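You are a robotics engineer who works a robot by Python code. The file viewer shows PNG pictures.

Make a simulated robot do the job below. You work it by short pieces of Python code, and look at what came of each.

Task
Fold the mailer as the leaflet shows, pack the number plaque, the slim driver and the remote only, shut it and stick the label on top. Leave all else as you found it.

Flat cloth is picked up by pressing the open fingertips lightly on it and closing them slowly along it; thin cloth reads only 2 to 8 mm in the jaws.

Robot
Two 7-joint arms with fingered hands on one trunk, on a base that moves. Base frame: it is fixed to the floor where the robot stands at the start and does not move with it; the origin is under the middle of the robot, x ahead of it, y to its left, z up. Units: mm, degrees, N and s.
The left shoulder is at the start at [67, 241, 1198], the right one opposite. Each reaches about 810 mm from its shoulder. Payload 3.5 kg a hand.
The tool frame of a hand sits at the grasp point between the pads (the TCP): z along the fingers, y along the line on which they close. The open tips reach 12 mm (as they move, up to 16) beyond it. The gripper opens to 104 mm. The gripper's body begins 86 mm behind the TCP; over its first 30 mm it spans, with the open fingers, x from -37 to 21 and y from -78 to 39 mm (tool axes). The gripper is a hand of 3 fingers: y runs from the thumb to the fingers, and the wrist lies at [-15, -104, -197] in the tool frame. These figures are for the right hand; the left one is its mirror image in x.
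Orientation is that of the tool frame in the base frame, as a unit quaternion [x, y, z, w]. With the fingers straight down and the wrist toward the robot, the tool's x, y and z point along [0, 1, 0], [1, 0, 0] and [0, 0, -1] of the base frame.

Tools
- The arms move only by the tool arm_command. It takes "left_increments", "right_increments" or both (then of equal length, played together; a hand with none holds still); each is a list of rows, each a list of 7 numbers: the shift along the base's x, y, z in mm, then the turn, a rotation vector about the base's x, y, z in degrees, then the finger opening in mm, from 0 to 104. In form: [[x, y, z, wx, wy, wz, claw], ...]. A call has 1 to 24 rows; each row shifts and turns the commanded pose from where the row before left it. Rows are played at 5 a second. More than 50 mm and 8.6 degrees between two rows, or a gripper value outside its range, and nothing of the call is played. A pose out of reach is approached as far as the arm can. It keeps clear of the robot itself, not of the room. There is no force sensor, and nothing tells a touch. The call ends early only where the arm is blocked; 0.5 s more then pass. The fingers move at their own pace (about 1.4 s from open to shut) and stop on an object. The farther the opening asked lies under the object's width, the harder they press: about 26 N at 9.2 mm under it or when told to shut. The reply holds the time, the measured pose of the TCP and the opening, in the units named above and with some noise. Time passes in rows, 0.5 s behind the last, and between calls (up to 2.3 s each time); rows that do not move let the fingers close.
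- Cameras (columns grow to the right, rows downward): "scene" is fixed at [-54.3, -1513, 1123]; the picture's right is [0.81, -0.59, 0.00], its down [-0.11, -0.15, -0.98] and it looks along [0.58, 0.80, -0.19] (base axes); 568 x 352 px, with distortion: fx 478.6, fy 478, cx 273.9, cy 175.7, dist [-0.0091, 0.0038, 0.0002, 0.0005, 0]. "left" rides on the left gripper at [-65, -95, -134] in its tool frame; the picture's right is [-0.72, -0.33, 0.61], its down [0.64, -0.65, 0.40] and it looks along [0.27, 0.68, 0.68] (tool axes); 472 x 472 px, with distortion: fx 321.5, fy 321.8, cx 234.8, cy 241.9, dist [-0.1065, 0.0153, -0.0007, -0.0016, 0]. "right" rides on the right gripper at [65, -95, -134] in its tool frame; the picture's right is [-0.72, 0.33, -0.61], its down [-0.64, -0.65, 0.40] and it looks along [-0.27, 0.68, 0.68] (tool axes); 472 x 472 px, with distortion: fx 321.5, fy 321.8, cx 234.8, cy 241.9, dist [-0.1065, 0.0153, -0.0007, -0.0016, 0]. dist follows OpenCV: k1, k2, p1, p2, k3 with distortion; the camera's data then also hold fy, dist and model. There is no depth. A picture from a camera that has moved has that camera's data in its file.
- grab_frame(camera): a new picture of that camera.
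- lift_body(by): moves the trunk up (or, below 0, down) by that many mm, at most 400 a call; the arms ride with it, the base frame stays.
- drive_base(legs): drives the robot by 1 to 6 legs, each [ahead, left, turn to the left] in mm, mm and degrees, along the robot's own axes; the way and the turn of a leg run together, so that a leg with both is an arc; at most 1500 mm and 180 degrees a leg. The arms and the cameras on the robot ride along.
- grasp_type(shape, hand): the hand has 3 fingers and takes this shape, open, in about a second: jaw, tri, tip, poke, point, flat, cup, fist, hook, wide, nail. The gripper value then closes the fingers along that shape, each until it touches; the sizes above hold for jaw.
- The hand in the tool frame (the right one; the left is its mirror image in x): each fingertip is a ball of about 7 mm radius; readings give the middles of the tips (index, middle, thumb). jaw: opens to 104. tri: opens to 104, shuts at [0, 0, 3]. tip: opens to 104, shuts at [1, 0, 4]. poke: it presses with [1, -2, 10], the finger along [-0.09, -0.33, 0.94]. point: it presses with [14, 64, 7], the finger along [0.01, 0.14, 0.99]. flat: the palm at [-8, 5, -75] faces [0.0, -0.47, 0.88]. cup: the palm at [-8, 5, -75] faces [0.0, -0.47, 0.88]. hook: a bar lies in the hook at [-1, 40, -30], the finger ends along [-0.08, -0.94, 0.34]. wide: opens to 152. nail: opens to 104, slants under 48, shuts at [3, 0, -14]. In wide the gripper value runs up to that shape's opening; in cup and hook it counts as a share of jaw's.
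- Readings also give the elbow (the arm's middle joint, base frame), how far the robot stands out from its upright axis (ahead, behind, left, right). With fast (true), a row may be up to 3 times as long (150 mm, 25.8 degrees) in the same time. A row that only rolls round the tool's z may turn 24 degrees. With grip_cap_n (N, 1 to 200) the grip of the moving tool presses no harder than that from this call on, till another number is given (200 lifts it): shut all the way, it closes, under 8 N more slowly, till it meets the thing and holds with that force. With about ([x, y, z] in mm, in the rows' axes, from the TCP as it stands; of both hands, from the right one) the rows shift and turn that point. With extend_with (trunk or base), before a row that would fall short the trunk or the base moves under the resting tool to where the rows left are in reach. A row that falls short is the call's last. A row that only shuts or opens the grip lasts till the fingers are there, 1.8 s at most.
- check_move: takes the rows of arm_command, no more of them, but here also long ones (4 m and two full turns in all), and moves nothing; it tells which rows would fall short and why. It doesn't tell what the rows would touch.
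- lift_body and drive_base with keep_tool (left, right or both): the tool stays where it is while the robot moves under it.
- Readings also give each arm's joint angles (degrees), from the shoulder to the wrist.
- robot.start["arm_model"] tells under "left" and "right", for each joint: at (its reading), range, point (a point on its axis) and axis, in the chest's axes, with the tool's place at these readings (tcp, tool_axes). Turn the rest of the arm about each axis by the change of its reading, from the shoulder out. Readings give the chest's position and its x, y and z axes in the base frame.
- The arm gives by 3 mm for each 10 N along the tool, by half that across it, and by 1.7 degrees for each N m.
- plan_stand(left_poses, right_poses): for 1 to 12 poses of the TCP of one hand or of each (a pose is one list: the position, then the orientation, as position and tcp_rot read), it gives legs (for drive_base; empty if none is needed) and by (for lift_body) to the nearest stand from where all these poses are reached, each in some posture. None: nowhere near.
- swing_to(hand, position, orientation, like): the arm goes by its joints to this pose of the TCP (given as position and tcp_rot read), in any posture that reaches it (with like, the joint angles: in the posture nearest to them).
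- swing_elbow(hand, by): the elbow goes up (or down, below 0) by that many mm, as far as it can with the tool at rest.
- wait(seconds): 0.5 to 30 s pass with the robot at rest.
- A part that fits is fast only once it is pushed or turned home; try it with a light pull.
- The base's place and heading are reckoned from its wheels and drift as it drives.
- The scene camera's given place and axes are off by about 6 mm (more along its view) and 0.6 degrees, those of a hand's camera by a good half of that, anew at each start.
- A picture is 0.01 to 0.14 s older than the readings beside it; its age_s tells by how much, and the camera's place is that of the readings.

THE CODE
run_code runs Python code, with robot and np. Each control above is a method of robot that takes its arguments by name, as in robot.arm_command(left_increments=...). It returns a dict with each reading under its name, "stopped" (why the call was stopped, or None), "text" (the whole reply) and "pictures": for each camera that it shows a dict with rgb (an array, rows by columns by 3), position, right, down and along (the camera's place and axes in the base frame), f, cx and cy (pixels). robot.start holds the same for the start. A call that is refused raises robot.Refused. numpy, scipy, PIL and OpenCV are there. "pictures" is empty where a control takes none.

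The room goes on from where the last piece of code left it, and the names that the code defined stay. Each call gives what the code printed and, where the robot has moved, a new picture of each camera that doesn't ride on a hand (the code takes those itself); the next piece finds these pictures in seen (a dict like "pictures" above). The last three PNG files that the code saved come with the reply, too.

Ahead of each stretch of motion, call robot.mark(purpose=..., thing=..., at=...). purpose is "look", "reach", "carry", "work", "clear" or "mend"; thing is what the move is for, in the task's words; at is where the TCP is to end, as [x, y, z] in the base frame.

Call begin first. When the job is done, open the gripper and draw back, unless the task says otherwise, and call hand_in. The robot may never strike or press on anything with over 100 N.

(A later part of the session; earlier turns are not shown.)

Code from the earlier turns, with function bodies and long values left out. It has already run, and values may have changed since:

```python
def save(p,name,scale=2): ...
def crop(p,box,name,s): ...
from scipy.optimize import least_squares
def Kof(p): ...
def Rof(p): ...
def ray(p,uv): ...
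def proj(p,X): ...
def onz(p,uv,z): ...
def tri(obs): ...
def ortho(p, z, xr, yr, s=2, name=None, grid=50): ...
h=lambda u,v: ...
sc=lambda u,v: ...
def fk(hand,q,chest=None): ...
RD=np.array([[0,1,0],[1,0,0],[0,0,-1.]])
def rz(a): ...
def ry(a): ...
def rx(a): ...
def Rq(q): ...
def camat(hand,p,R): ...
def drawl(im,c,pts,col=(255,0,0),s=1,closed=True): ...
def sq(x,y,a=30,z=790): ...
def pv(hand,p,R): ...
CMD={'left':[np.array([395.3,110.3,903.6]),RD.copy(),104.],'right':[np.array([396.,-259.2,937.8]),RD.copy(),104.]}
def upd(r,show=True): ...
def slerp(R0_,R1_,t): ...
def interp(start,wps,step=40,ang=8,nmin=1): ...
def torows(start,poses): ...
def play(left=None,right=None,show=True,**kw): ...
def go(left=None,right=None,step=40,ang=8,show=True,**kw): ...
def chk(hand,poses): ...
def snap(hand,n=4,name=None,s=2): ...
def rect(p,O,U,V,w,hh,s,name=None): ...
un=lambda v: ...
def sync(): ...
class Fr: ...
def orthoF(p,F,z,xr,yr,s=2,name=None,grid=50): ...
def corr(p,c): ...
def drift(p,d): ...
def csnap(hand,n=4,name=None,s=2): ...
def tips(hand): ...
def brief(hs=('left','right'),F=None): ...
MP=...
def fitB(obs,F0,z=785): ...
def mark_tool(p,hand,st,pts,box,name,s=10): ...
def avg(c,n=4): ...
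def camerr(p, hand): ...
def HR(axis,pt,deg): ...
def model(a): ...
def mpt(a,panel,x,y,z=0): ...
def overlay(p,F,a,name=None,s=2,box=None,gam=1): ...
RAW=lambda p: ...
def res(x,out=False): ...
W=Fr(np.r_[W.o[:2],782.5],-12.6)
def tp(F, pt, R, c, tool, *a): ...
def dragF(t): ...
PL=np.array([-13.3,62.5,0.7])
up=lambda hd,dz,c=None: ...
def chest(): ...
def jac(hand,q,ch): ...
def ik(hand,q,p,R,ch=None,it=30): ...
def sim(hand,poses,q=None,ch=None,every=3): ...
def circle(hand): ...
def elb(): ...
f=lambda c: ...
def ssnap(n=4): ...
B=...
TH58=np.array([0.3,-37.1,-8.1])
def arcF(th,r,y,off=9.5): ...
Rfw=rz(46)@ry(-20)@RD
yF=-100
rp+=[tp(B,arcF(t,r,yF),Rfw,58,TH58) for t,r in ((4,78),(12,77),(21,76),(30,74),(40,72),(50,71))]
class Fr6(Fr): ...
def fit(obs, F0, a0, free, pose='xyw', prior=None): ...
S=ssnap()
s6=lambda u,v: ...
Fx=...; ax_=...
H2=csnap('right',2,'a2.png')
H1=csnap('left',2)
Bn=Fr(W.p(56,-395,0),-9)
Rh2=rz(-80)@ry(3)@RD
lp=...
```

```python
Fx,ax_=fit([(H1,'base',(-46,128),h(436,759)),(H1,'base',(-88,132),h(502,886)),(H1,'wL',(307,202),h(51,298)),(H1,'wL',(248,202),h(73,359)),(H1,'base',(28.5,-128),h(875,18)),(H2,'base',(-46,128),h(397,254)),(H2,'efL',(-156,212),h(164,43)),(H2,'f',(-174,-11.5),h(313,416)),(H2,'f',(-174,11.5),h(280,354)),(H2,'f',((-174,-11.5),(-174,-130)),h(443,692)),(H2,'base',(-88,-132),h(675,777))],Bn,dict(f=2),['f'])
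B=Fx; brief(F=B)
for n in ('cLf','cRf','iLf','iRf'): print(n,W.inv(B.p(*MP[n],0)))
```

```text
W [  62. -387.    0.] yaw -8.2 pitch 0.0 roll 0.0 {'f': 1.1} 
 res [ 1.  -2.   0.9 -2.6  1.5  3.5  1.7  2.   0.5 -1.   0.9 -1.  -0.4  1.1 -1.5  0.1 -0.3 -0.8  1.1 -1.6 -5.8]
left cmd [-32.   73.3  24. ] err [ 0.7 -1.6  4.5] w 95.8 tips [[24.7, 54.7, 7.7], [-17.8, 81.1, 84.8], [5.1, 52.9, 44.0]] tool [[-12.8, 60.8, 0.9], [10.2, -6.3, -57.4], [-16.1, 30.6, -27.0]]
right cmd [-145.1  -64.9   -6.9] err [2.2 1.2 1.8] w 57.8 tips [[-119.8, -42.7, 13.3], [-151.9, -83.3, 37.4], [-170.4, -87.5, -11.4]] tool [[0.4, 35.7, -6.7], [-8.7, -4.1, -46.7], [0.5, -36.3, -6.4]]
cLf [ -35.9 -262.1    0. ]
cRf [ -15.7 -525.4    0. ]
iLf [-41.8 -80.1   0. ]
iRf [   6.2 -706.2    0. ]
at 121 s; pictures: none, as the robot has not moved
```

```python
B=Fr(B.o,B.yaw); Rh2=rz(-76)@ry(3)@RD
robot.mark(purpose='mend',thing='floor of the mailer',at=tp(B,[-22,-12,0],Rh2,90,PL)[0].tolist())
lp=interp(CMD['left'],[up('left',22),tp(B,[-18,-8,24],Rh2,90,PL),tp(B,[-22,-12,9],Rh2,90,PL,20),tp(B,[-22,-12,0.5],Rh2,90,PL,5)],35,8)
play(left=lp,show=False); brief(['left'],F=B); elb()
Rfw=rz(42)@ry(-20)@RD; yF=-92
robot.mark(purpose='work',thing='front wall of the mailer',at=tp(B,arcF(115,68,yF),Rfw,58,TH58)[0].tolist())
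rp=[tp(B,[-166,yF,-14],Rfw,58,TH58)]+[tp(B,arcF(t,r,yF),Rfw,58,TH58) for t,r in ((4,77),(11,76),(18,75),(25,74),(32,73),(40,72))]
play(right=rp,show=False); brief(F=B)
H2=csnap('right',2); overlay(H2,B,dict(f=40),'a2.png'); overlay(ssnap(),B,dict(f=40),'c3.png',6,(100,100,340,260));
```

```text
left cmd [-24.2  51.7   4.5] err [ 2.8 -0.3  4.3] w 0.0 tips [[-19.1, -13.3, 6.6], [-12.1, 57.4, 66.4], [-29.1, 16.6, 34.3]] tool [[-13.6, 63.4, -0.8], [10.2, -6.3, -57.4], [-16.1, 30.6, -27.0]]
elbows W [-200.8  -79.2  158.4] [-127.  -844.7  254.7]
left cmd [-24.2  51.7   4.5] err [ 3.6 -1.   7.1] w 0.0 tips [[-17.3, -12.7, 9.9], [-11.9, 57.4, 69.2], [-28.4, 16.2, 37.5]] tool [[-12.6, 62.3, -0.4], [10.2, -6.3, -57.4], [-16.1, 30.6, -27.0]]
right cmd [-121.6  -67.    42.8] err [ 0.1 -1.   1.2] w 57.9 tips [[-98.5, -46.8, 62.5], [-130.3, -87.7, 86.5], [-150.0, -93.1, 37.6]] tool [[0.4, 35.7, -6.7], [-8.7, -4.1, -46.7], [0.4, -37.9, -6.9]]
at 127 s; pictures: scene, a2.png, c3.png
```

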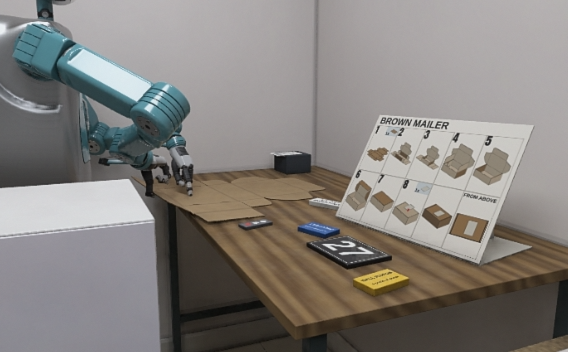

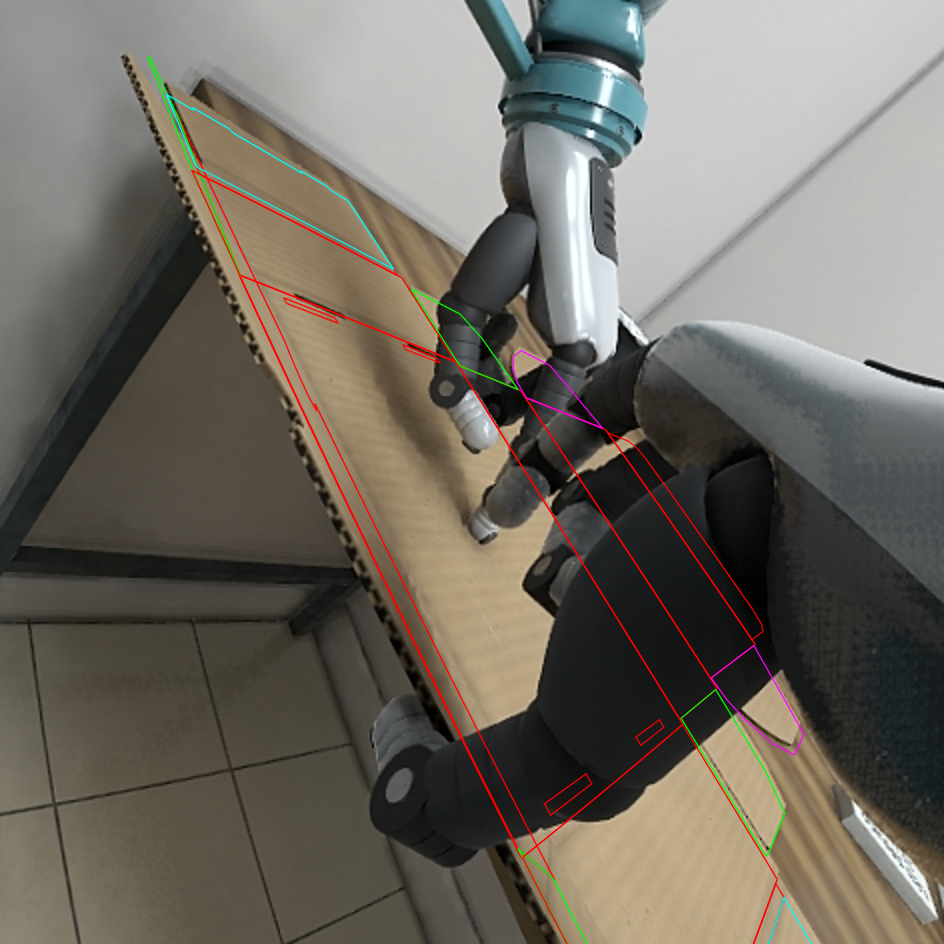

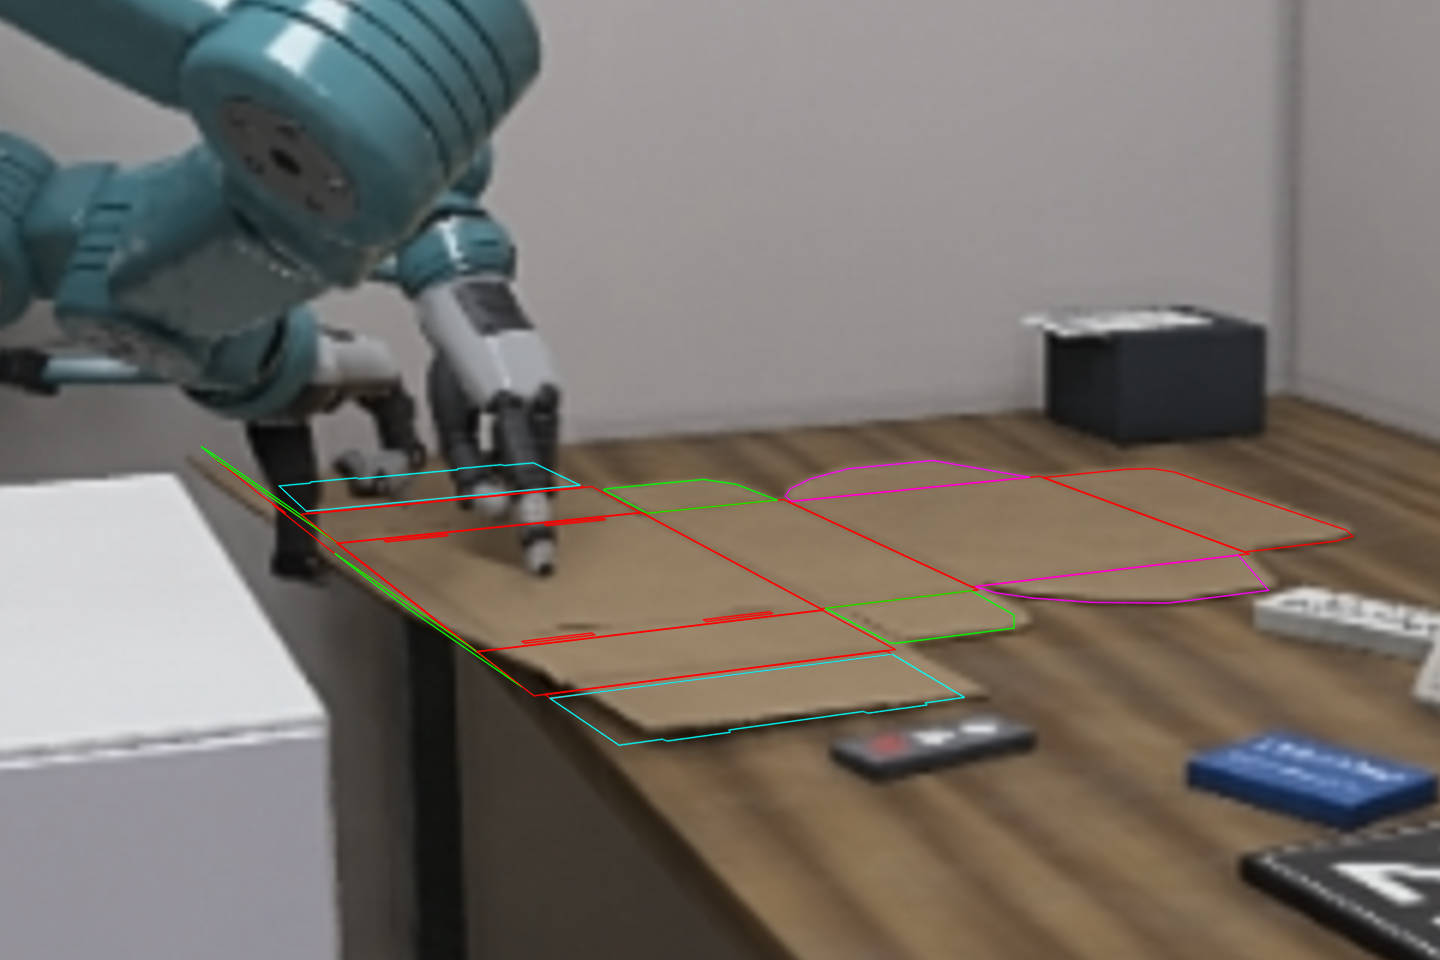

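```python
H1=csnap('left',2,'a1.png'); save(H2,'a2.png'); S=ssnap()
Fx,ax_=fit([(H2,'base',(-46,128),h(320,307)),(H2,'efL',(-156,212),h(128,55)),(H2,'f',(-174,-11.5),h(294,426)),(H2,'f',((-174,-11.5),(-174,-130)),h(425,688)),(H2,'iL',(-80,314),h(169,85)),(H2,'ebR',(93,-212),h(770,850)),(H2,'wR',(248,-202),h(790,746)),
 (S,'base',(-46,-128),s6(580,627)),(S,'iR',(80,-314),s6(990,694)),(S,'iR',(-80,-314),s6(647,727)),(S,'ebR',(156,-212),s6(1031,622)),(S,'efL',(-156,212),s6(190,458))],B,dict(f=25),['f','b'],'xyzwpr')
print(Fx.inv(tips('right')),Fx.inv(tips('left')))
T=model(ax_)['f'][0]; print('thumb in wall frame',(np.linalg.inv(T)@np.r_[Fx.inv(tips('right')[2]),1])[:3])
overlay(H1,Fx,ax_,'a1.png');overlay(H2,Fx,ax_,'a2.png');
```

```text
W [  65.3 -388.5    4. ] yaw -6.9 pitch 2.9 roll -0.2 {'f': 26.4, 'b': 2.5} 
 res [ 0.1 -0.8  0.3  0.7  0.5  0.5 -0.2 -0.7 -0.5 -0.5 -0.7  0.5  0.7 -1.3 -0.5 -0.9 -0.3 -0.3 -0.7 -0.8  0.6  0.9  0.1]
[[-105.7  -42.8   53. ]
 [-139.6  -83.1   75.2]
 [-156.8  -87.9   25.3]] [[-21.1 -10.5   4.8]
 [-17.1  59.4  64.6]
 [-32.9  18.6  32. ]]
thumb in wall frame [-161.5  -87.9   -7.8]
at 127 s; pictures: a1.png, a2.png
```

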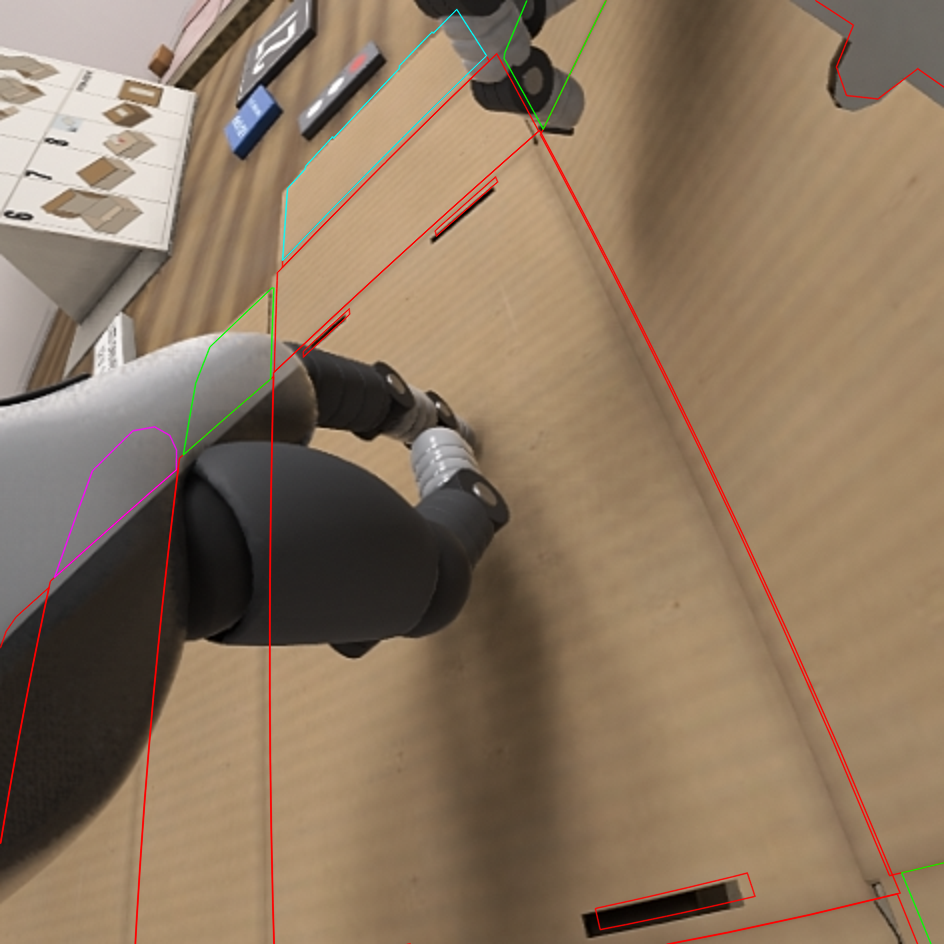

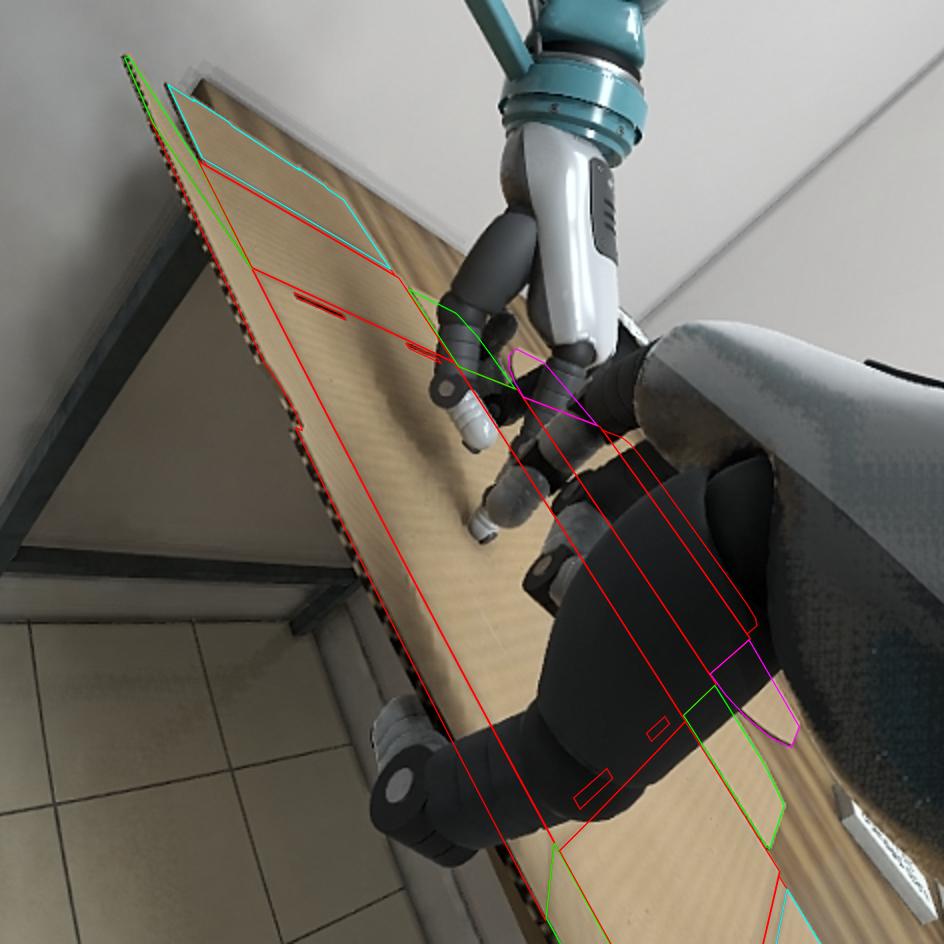

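```python
B=Fr(W.p(63.5,-387.5,0),-7.0)
hold=CMD['left'][0].copy()
play(left=[(hold+[0,0,-3],CMD['left'][1],90),(hold+[0,0,-6],CMD['left'][1],90)],show=False); brief(F=B)
yF=-88; Rfw=rz(40)@ry(-20)@RD
play(right=[tp(B,arcF(t,r,yF),Rfw,58,TH58) for t,r in ((43,75),(51,75),(59,75),(67,74),(75,74))],show=False); brief(F=B)
H2=csnap('right',2); H1=csnap('left',2); overlay(H1,B,dict(f=75),'a1.png'); overlay(H2,B,dict(f=75),'a2.png'); overlay(ssnap(),B,dict(f=75),'c3.png',6,(100,100,340,260));
```

```text
left cmd [-24.6  52.9  -1.5] err [ 3.6 -1.8  8.2] w 96.0 tips [[-19.8, -13.5, 6.1], [-12.2, 58.1, 64.3], [-29.5, 16.9, 32.9]] tool [[-13.7, 63.1, -1.1], [10.2, -6.3, -57.4], [-16.1, 30.6, -27.0]]
right cmd [-124.5  -63.8   42.8] err [0.  0.3 1.2] w 57.9 tips [[-101.1, -42.8, 62.6], [-133.8, -83.2, 86.4], [-152.5, -87.3, 37.7]] tool [[0.4, 35.7, -6.7], [-8.7, -4.1, -46.7], [0.3, -36.7, -6.7]]
left cmd [-24.6  52.9  -1.5] err [ 3.6 -1.4  8.3] w 96.0 tips [[-20.2, -13.1, 5.4], [-12.4, 58.5, 64.4], [-29.5, 17.3, 32.9]] tool [[-14.2, 63.0, -0.3], [10.2, -6.3, -57.4], [-16.1, 30.6, -27.0]]
right cmd [-87.8 -64.   72.8] err [1.8 0.  2.9] w 57.9 tips [[-62.3, -43.8, 94.4], [-95.8, -83.6, 118.1], [-114.4, -87.3, 69.2]] tool [[0.4, 35.7, -6.7], [-8.7, -4.1, -46.7], [0.3, -36.7, -6.7]]
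at 129 s; pictures: scene, a1.png, a2.png, c3.png
```

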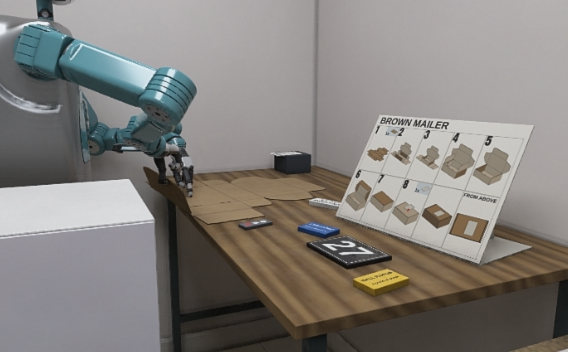

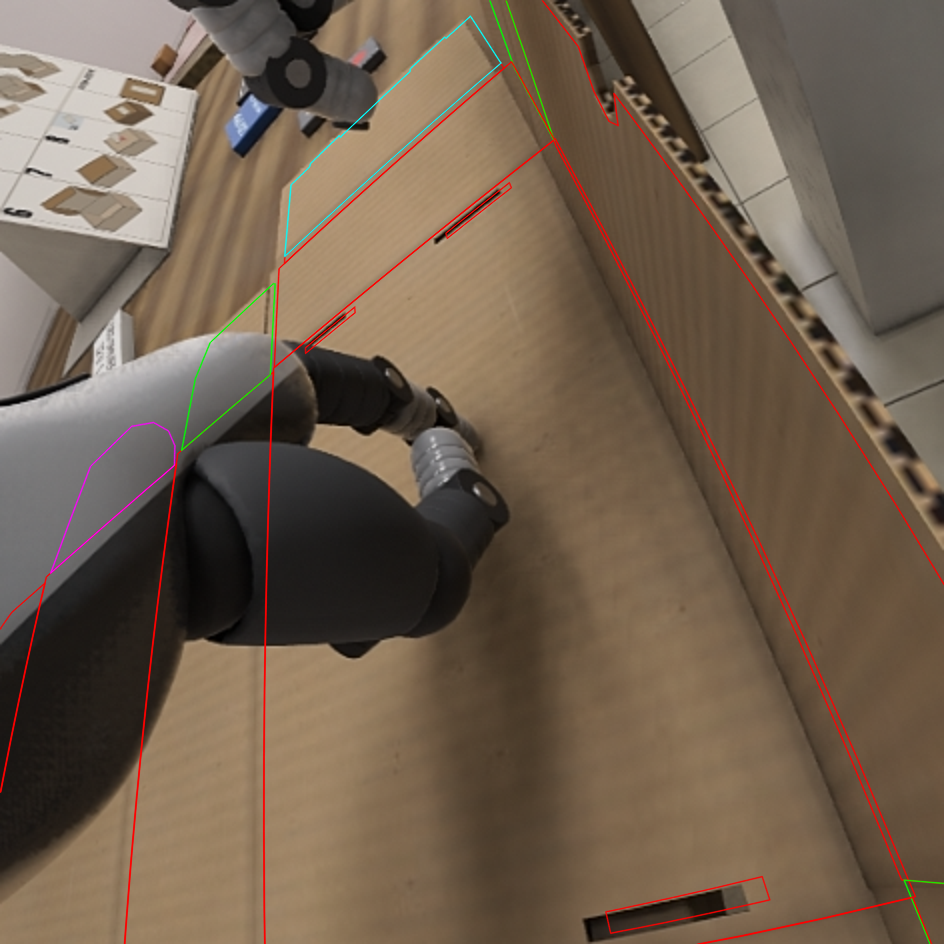

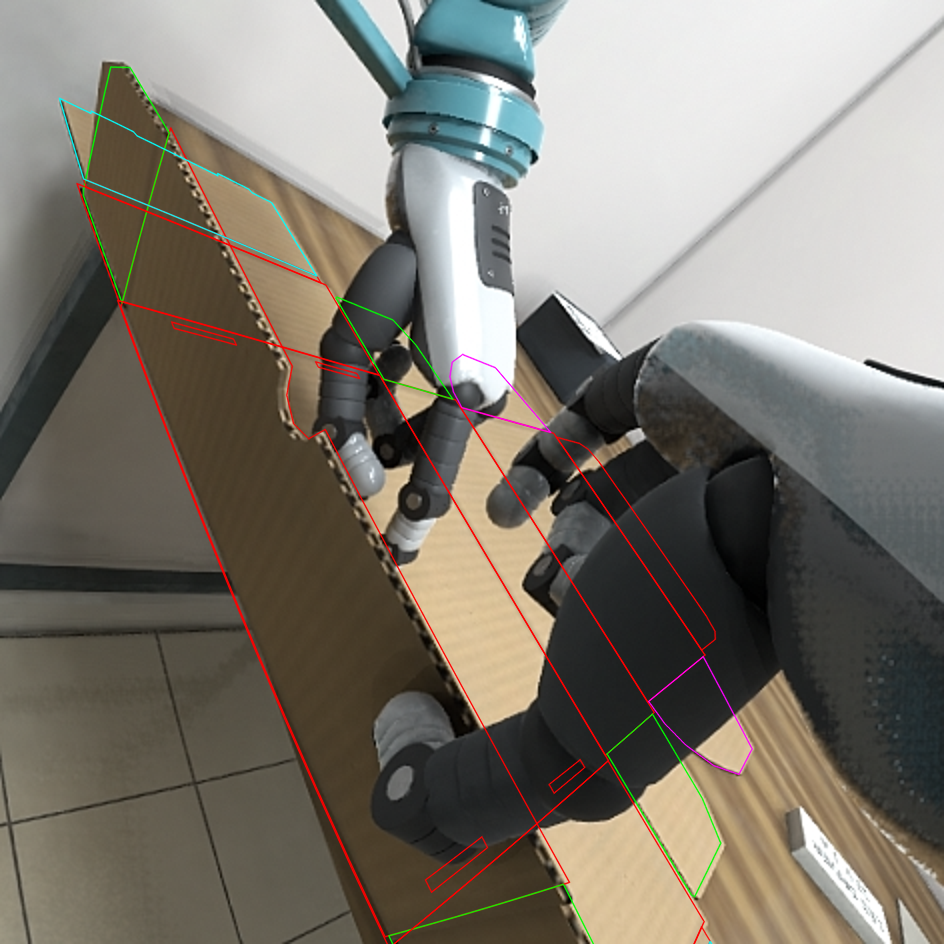

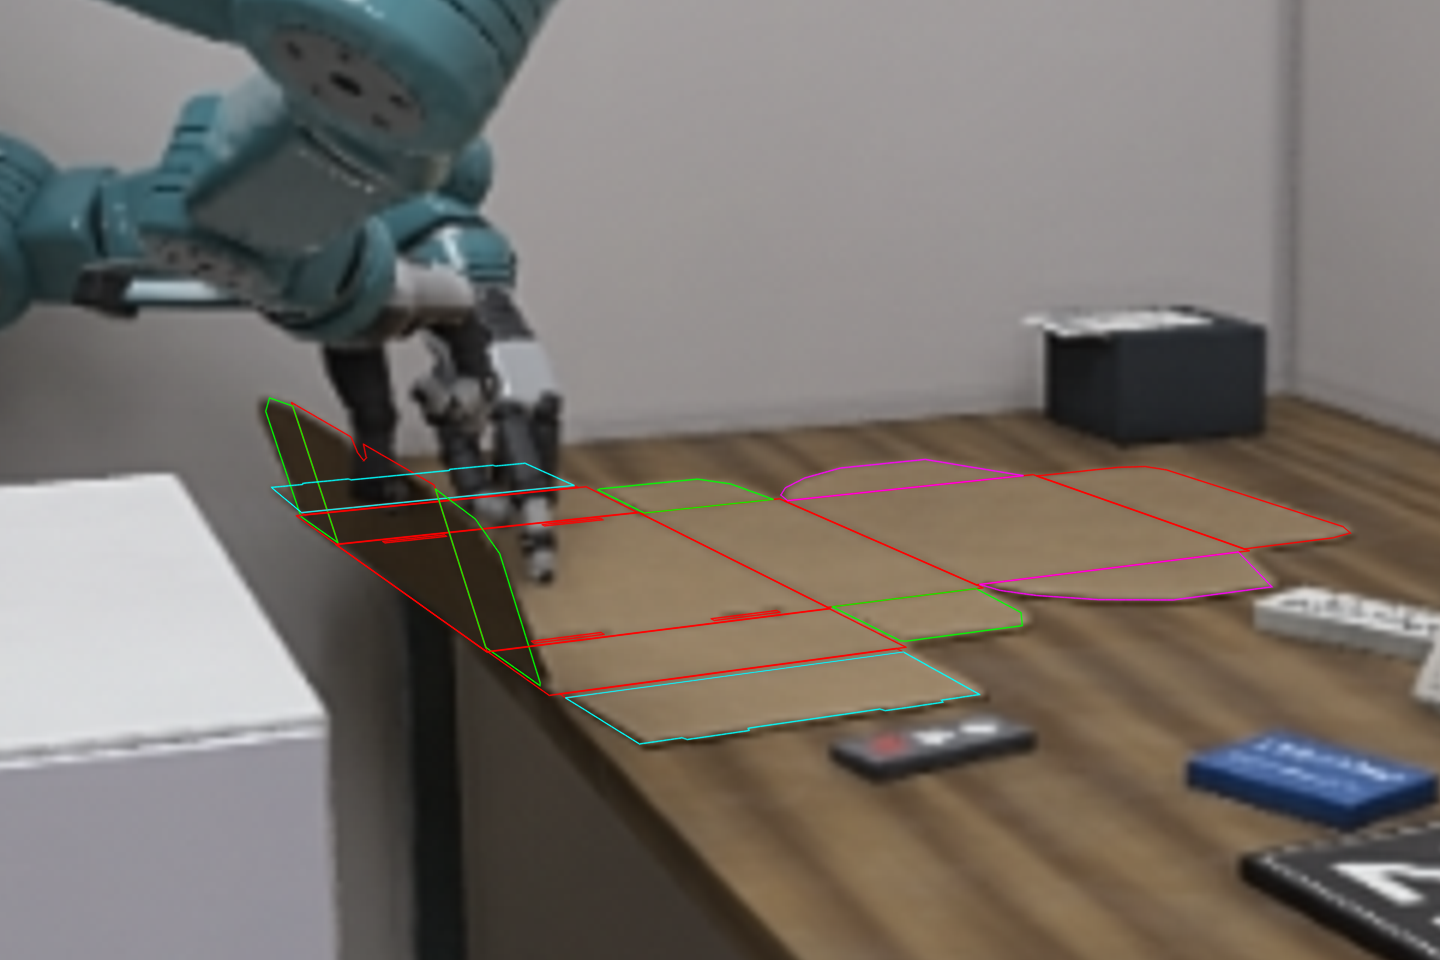

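```python
tipL=B.inv(CMD['left'][0]+CMD['left'][1]@PL); RL0=B.R.T@CMD['left'][1]; print(tipL)
ths=[83,91,99,107,115]
Rf_=lambda t:rz(40-(t-75)*.2)@ry(-20+(t-75)*.15)@RD
play(left=[tp(B,tipL,ry(a)@RL0,90,PL) for a in (2,4,6,8,10)],right=[tp(B,arcF(t,73,yF),Rf_(t),58,TH58) for t in ths],show=False); brief(F=B)
J1=csnap('left',2); J2=csnap('right',2); overlay(J2,B,dict(f=115),'a1.png')
play(right=[tp(B,arcF(t,73,yF),Rf_(t),58,TH58) for t in (105,92,80,70)],show=False); brief(F=B)
H2=csnap('right',2); H1=csnap('left',2); overlay(H2,B,dict(f=85),'a2.png'); S=ssnap(); overlay(S,B,dict(f=85),'c3.png',6,(100,100,340,260));
```

```text
[-23.7 -10.9  -5.5]
left cmd [-23.9  52.9  -1.4] err [ 2.8 -1.7  8.6] w 0.0 tips [[-20.4, -13.4, 6.2], [-2.4, 58.6, 62.3], [-24.7, 17.2, 34.7]] tool [[-14.2, 63.0, -0.3], [10.2, -6.3, -57.4], [-16.1, 30.6, -27.0]]
right cmd [-33.9 -68.1  70. ] err [-3.4  3.4  4.4] w 57.8 tips [[-9.4, -47.0, 89.4], [-45.4, -80.3, 118.8], [-69.2, -84.2, 72.2]] tool [[0.4, 35.7, -6.7], [-8.7, -4.1, -46.7], [0.3, -36.7, -6.7]]
left cmd [-23.9  52.9  -1.4] err [ 2.3 -3.5  9.3] w 0.0 tips [[-21.3, -15.2, 7.0], [-2.6, 56.8, 62.9], [-25.3, 15.5, 35.4]] tool [[-14.2, 63.0, -0.3], [10.2, -6.3, -57.4], [-16.1, 30.6, -27.0]]
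right cmd [-93.8 -63.6  69.7] err [0.2 0.4 1.9] w 57.7 tips [[-70.5, -42.6, 90.6], [-103.4, -83.2, 113.8], [-119.9, -88.3, 65.6]] tool [[0.4, 35.7, -6.7], [-8.7, -4.1, -46.7], [-1.8, -36.0, -7.3]]
at 132 s; pictures: scene, a1.png, a2.png, c3.png
```

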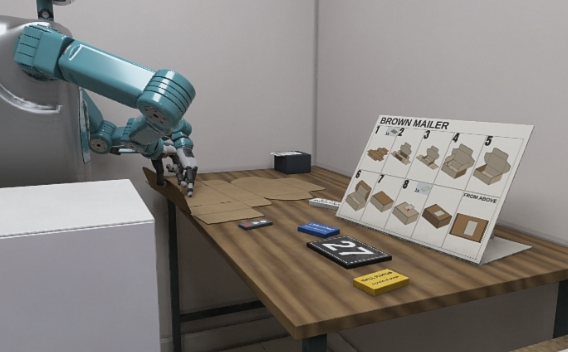

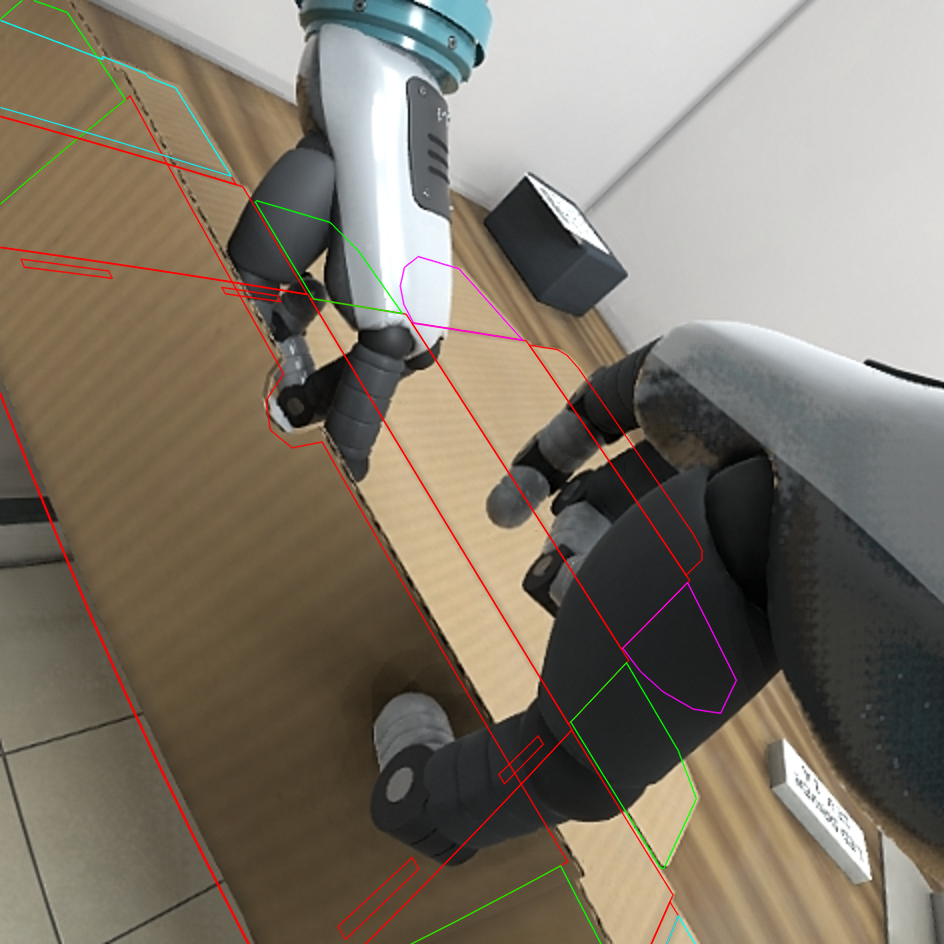

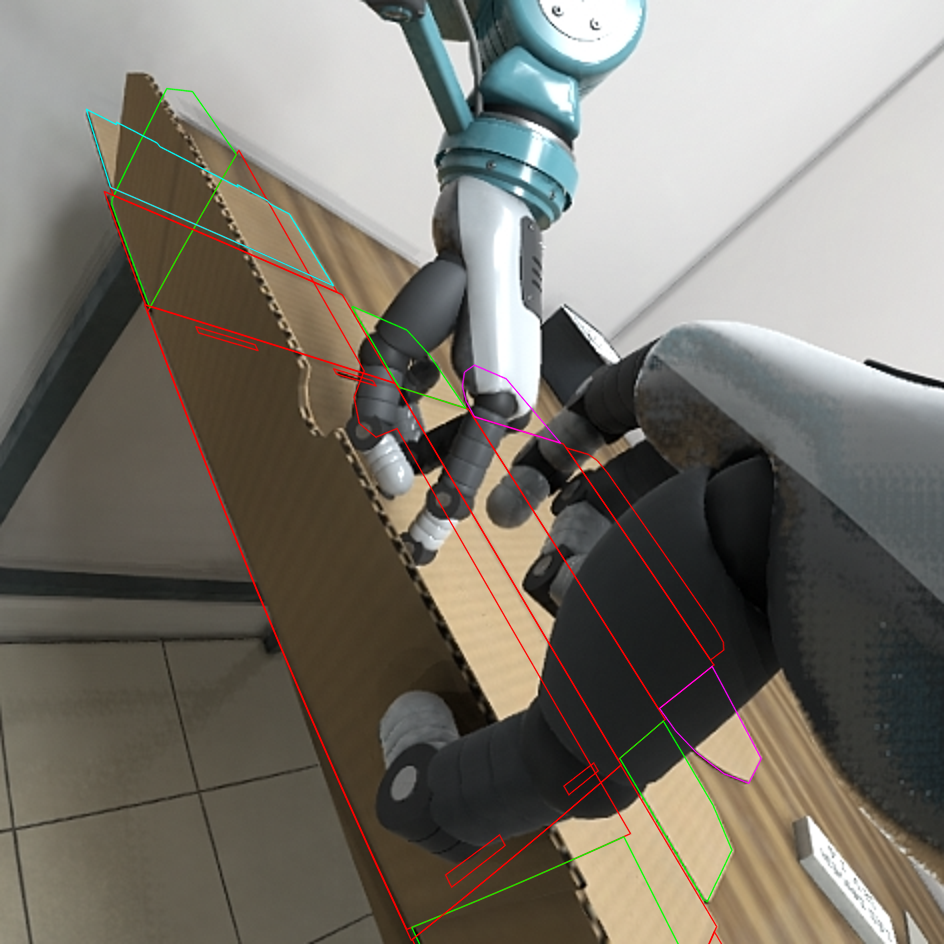

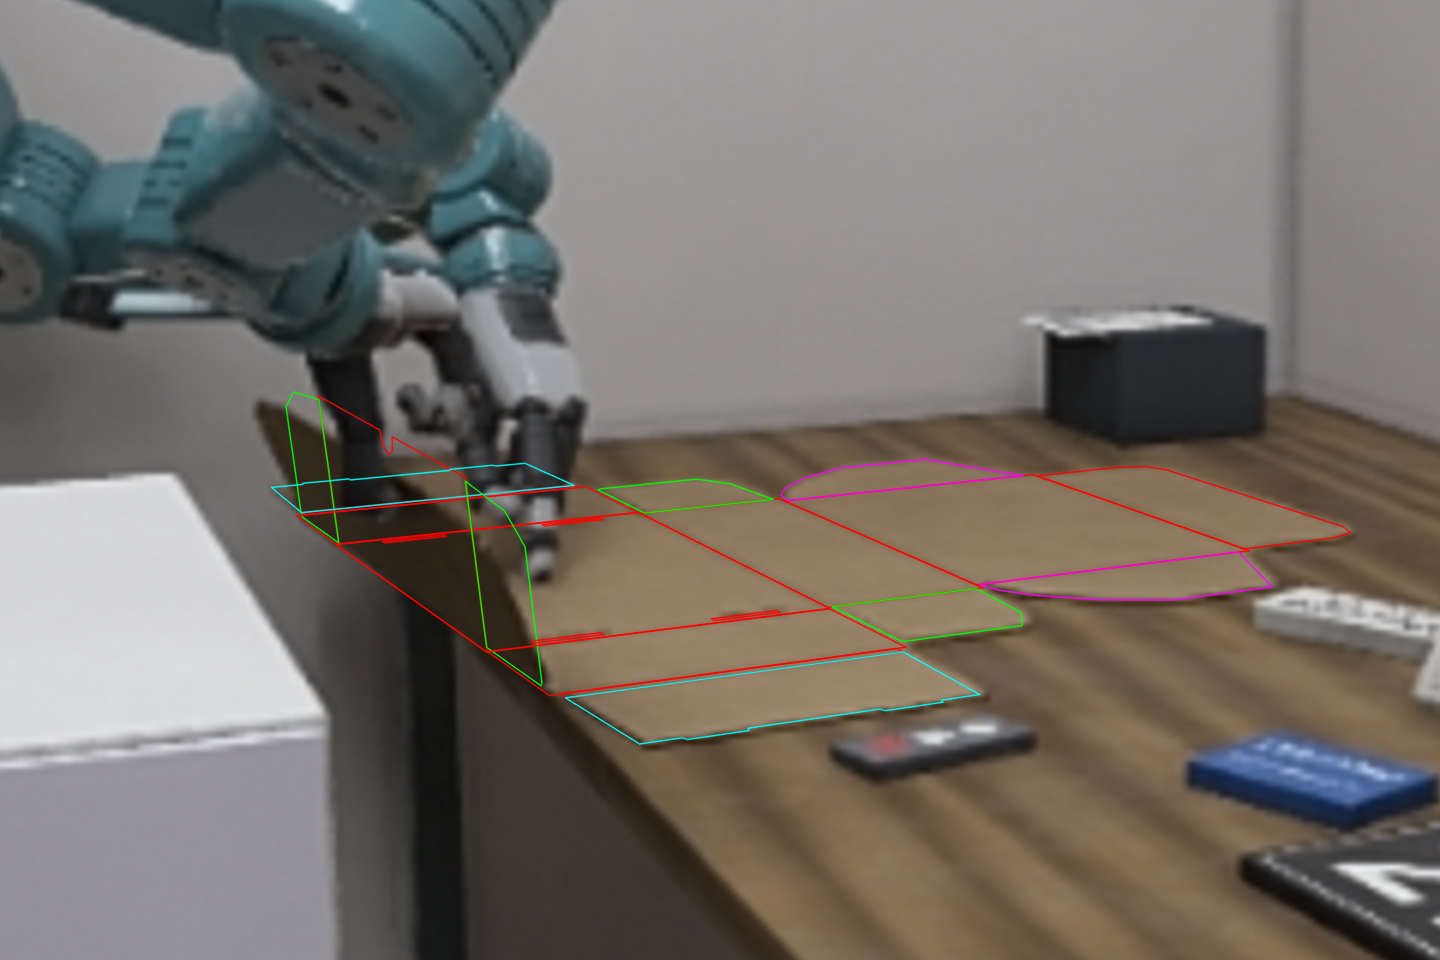

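```python
play(right=[tp(B,arcF(t,75,yF),Rf_(70),58,TH58) for t in (60,50,42)],show=False); brief(['right'],F=B)
H2=csnap('right',2); H1=csnap('left',2); overlay(H2,B,dict(f=55),'a2.png'); overlay(H1,B,dict(f=55),'a1.png'); S=ssnap(); overlay(S,B,dict(f=55),'c3.png',6,(100,100,340,260));
```

```text
right cmd [-122.   -63.6   47.4] err [0.6 0.1 1.2] w 57.8 tips [[-98.3, -43.0, 67.6], [-131.2, -83.5, 90.8], [-149.6, -88.5, 41.4]] tool [[0.4, 35.7, -6.7], [-8.7, -4.1, -46.7], [-0.5, -37.7, -6.7]]
at 133 s; pictures: scene, a2.png, a1.png, c3.png
```

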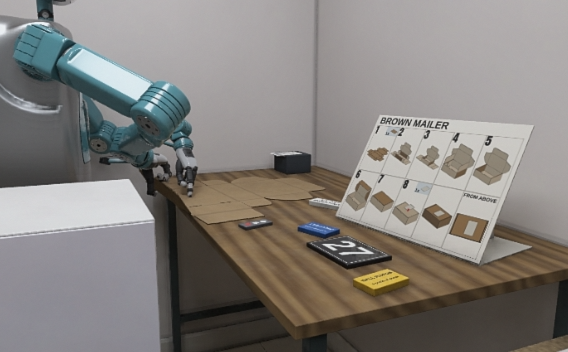

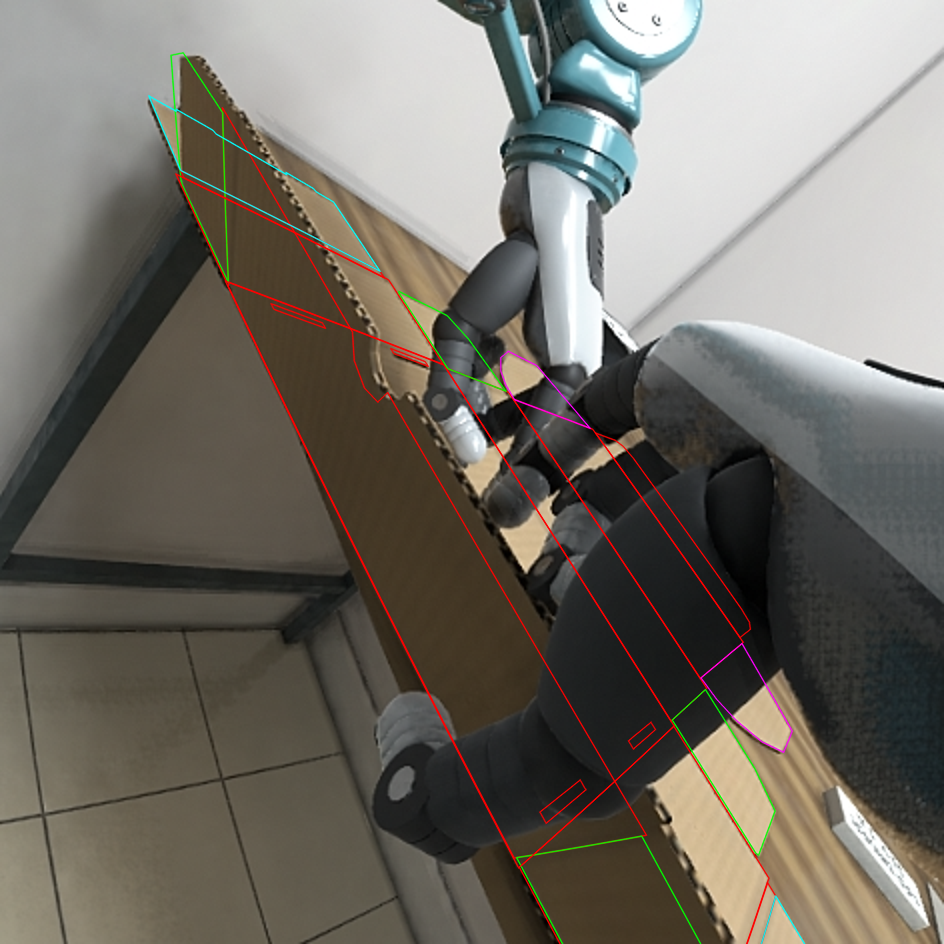

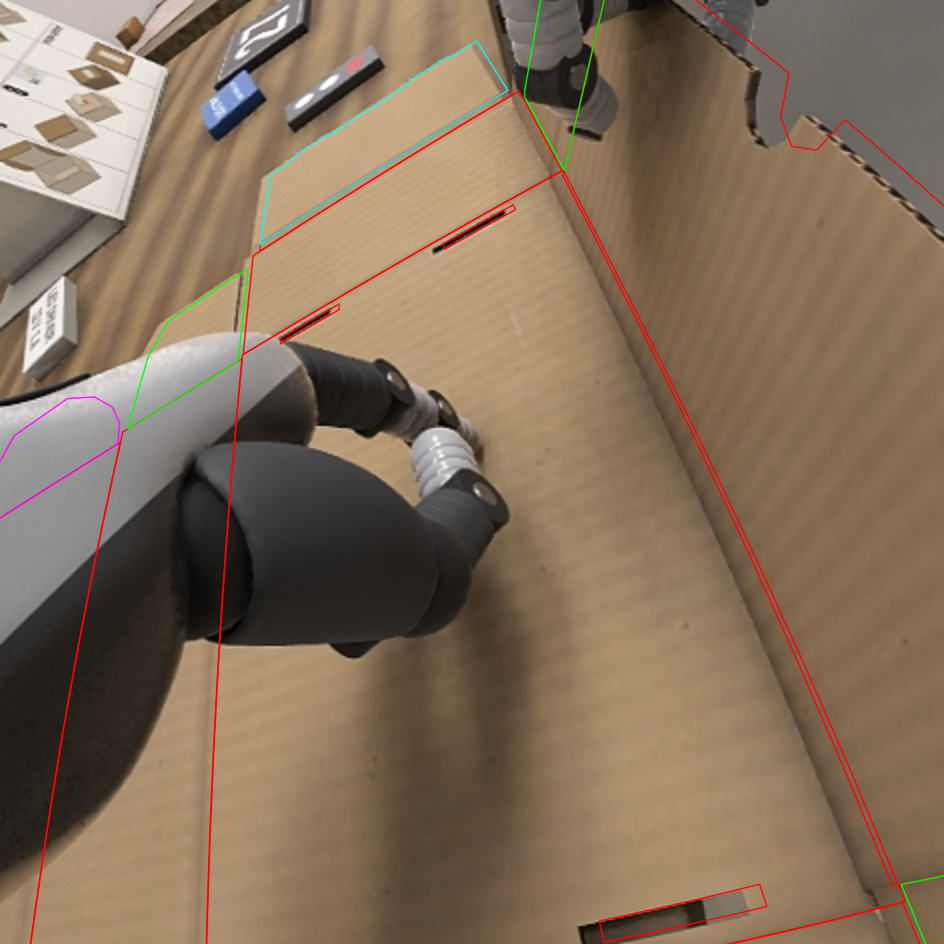

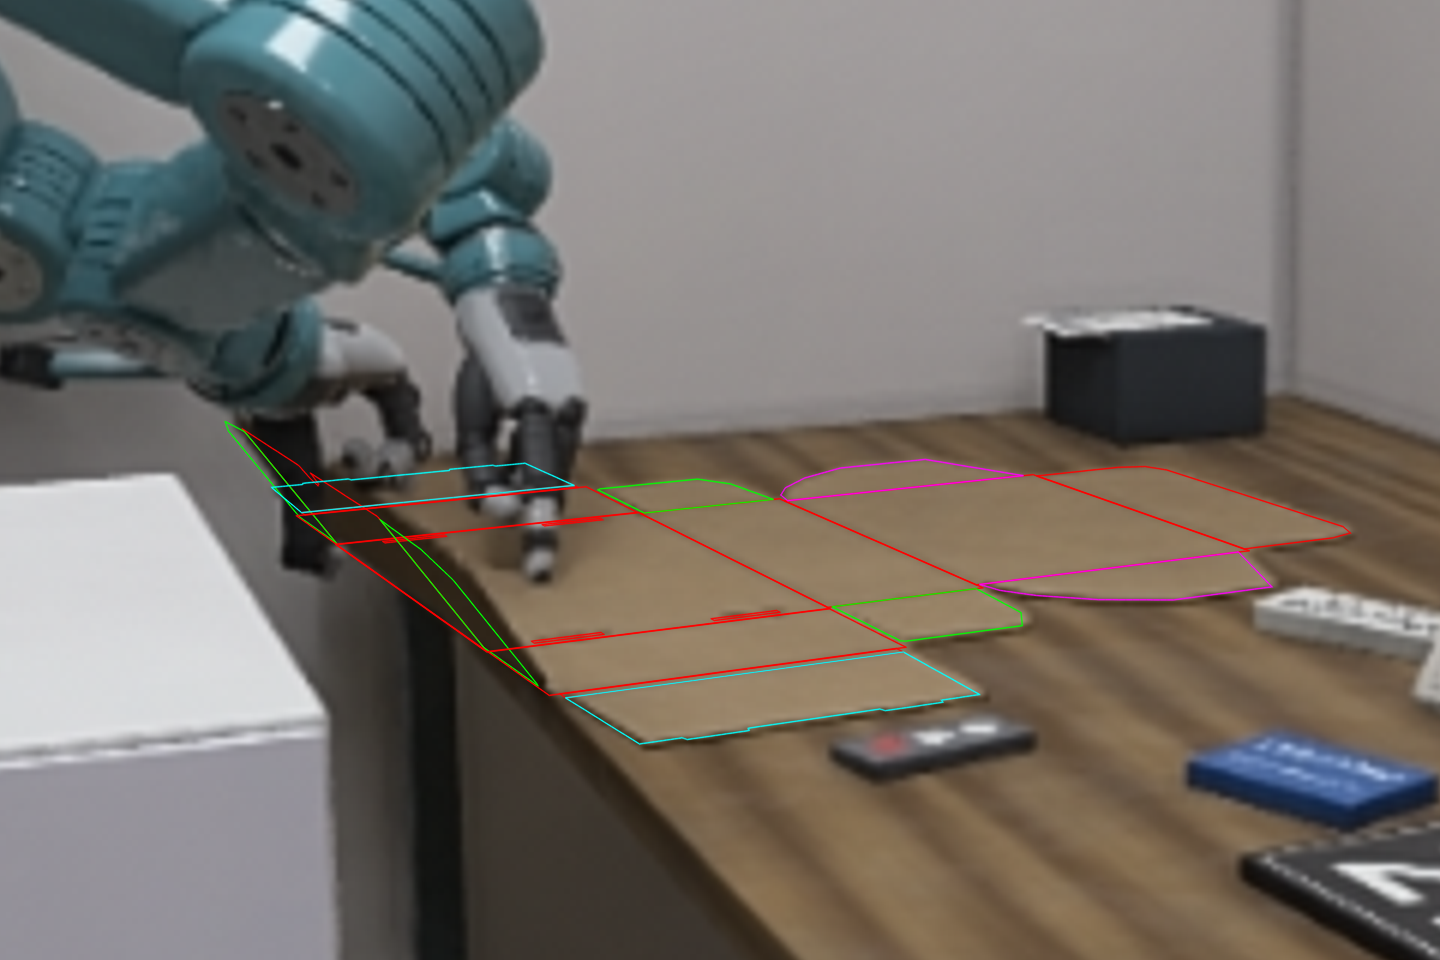

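```python
Fx,ax_=fit([(H2,'efL',(-156,212),h(182,58)),(H2,'f',(-174,-11.5,-1.2),h(411,397)),(H2,'f',(-174,-131,-1.2),h(655,788)),(H2,'iL',(-80,314),h(152,97)),(H2,'ebR',(93,-212),h(759,853)),(H2,'wR',(248,-202),h(783,749)),(H1,'f',(-174,11.5,-1.2),h(808,119)),(H1,'f',(-174,-11.5,-1.2),h(757,72)),(H1,'base',(-46,-128),h(470,232)),(H1,'base',(-88,132),h(874,893)),(H1,'iR',(80,-314),h(262,179)),(H1,'iR',(-80,-314),h(470,45))],B,dict(f=62),['f'])
B=Fr(Fx.o,Fx.yaw)
RL1=ry(10)@rz(-80)@ry(3)@RD
robot.mark(purpose='work',thing='front wall of the mailer',at=tp(B,arcF(145,73,yF),Rf_(145),58,TH58)[0].tolist())
go(left=[tp(B,[-20,-12,14],ry(10)@RL0,90,PL),tp(B,[18,-8,14],RL1,90,PL),tp(B,[20,-8,3],RL1,90,PL),tp(B,[20,-8,-3.5],RL1,90,PL,4)],step=25,show=False); elb()
yF=-92
ths=[52,63,75,87,99,110,120,129,137,145]
play(right=[tp(B,arcF(t,73,yF),Rf_(max(t,70)),58,TH58) for t in ths],show=False); brief(F=B)
J1=csnap('left',2); J2=csnap('right',2); overlay(J2,B,dict(f=145),'a1.png')
play(right=[tp(B,arcF(t,74,yF),Rf_(max(t,70)),58,TH58) for t in (133,118,103,88,74,64)],show=False); brief(F=B)
H2=csnap('right',2); H1=csnap('left',2); overlay(H2,B,dict(f=85),'a2.png'); overlay(H1,B,dict(f=85),'a3.png');
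```

```text
W [  67.4 -386.9    0. ] yaw -6.8 pitch 0.0 roll 0.0 {'f': 58.3} 
 res [ 1.9  0.6 -1.  -2.2  4.4 13.9  0.4  0.5  0.  -1.4  0.1 -0.1  0.5  3.7 -0.4  3.8 -0.3 -0.6  1.8 -0.3  1.3 -0.3 -0.4 -0.1]
elbows W [-140.2 -109.1  187.4] [-110.  -854.5  292.9]
left cmd [22.9 55.7  0. ] err [ 3.1 -3.5  7.3] w 0.0 tips [[23.7, -13.0, 7.0], [44.9, 58.5, 62.5], [20.6, 18.3, 34.6]] tool [[-14.2, 63.7, -1.4], [10.2, -6.3, -57.4], [-16.1, 30.6, -27.0]]
right cmd [  0.1 -75.6  46.5] err [-0.1  0.3  5.4] w 57.8 tips [[30.5, -60.0, 64.3], [-6.6, -88.4, 97.3], [-35.0, -91.8, 52.1]] tool [[0.4, 35.7, -6.7], [-8.7, -4.1, -46.7], [0.5, -38.1, -6.5]]
left cmd [22.9 55.7  0. ] err [ 3.8 -4.2  8.2] w 0.0 tips [[23.5, -11.9, 6.4], [45.9, 57.9, 63.3], [21.2, 17.8, 35.7]] tool [[-14.0, 61.9, 0.6], [10.2, -6.3, -57.4], [-16.1, 30.6, -27.0]]
right cmd [-100.9  -67.6   66.7] err [ 0.7 -0.5  1.6] w 57.8 tips [[-76.9, -47.6, 87.2], [-109.9, -88.1, 110.5], [-128.3, -91.4, 63.1]] tool [[0.4, 35.7, -6.7], [-8.7, -4.1, -46.7], [0.5, -36.0, -8.1]]
at 139 s; pictures: scene, a1.png, a2.png, a3.png
```

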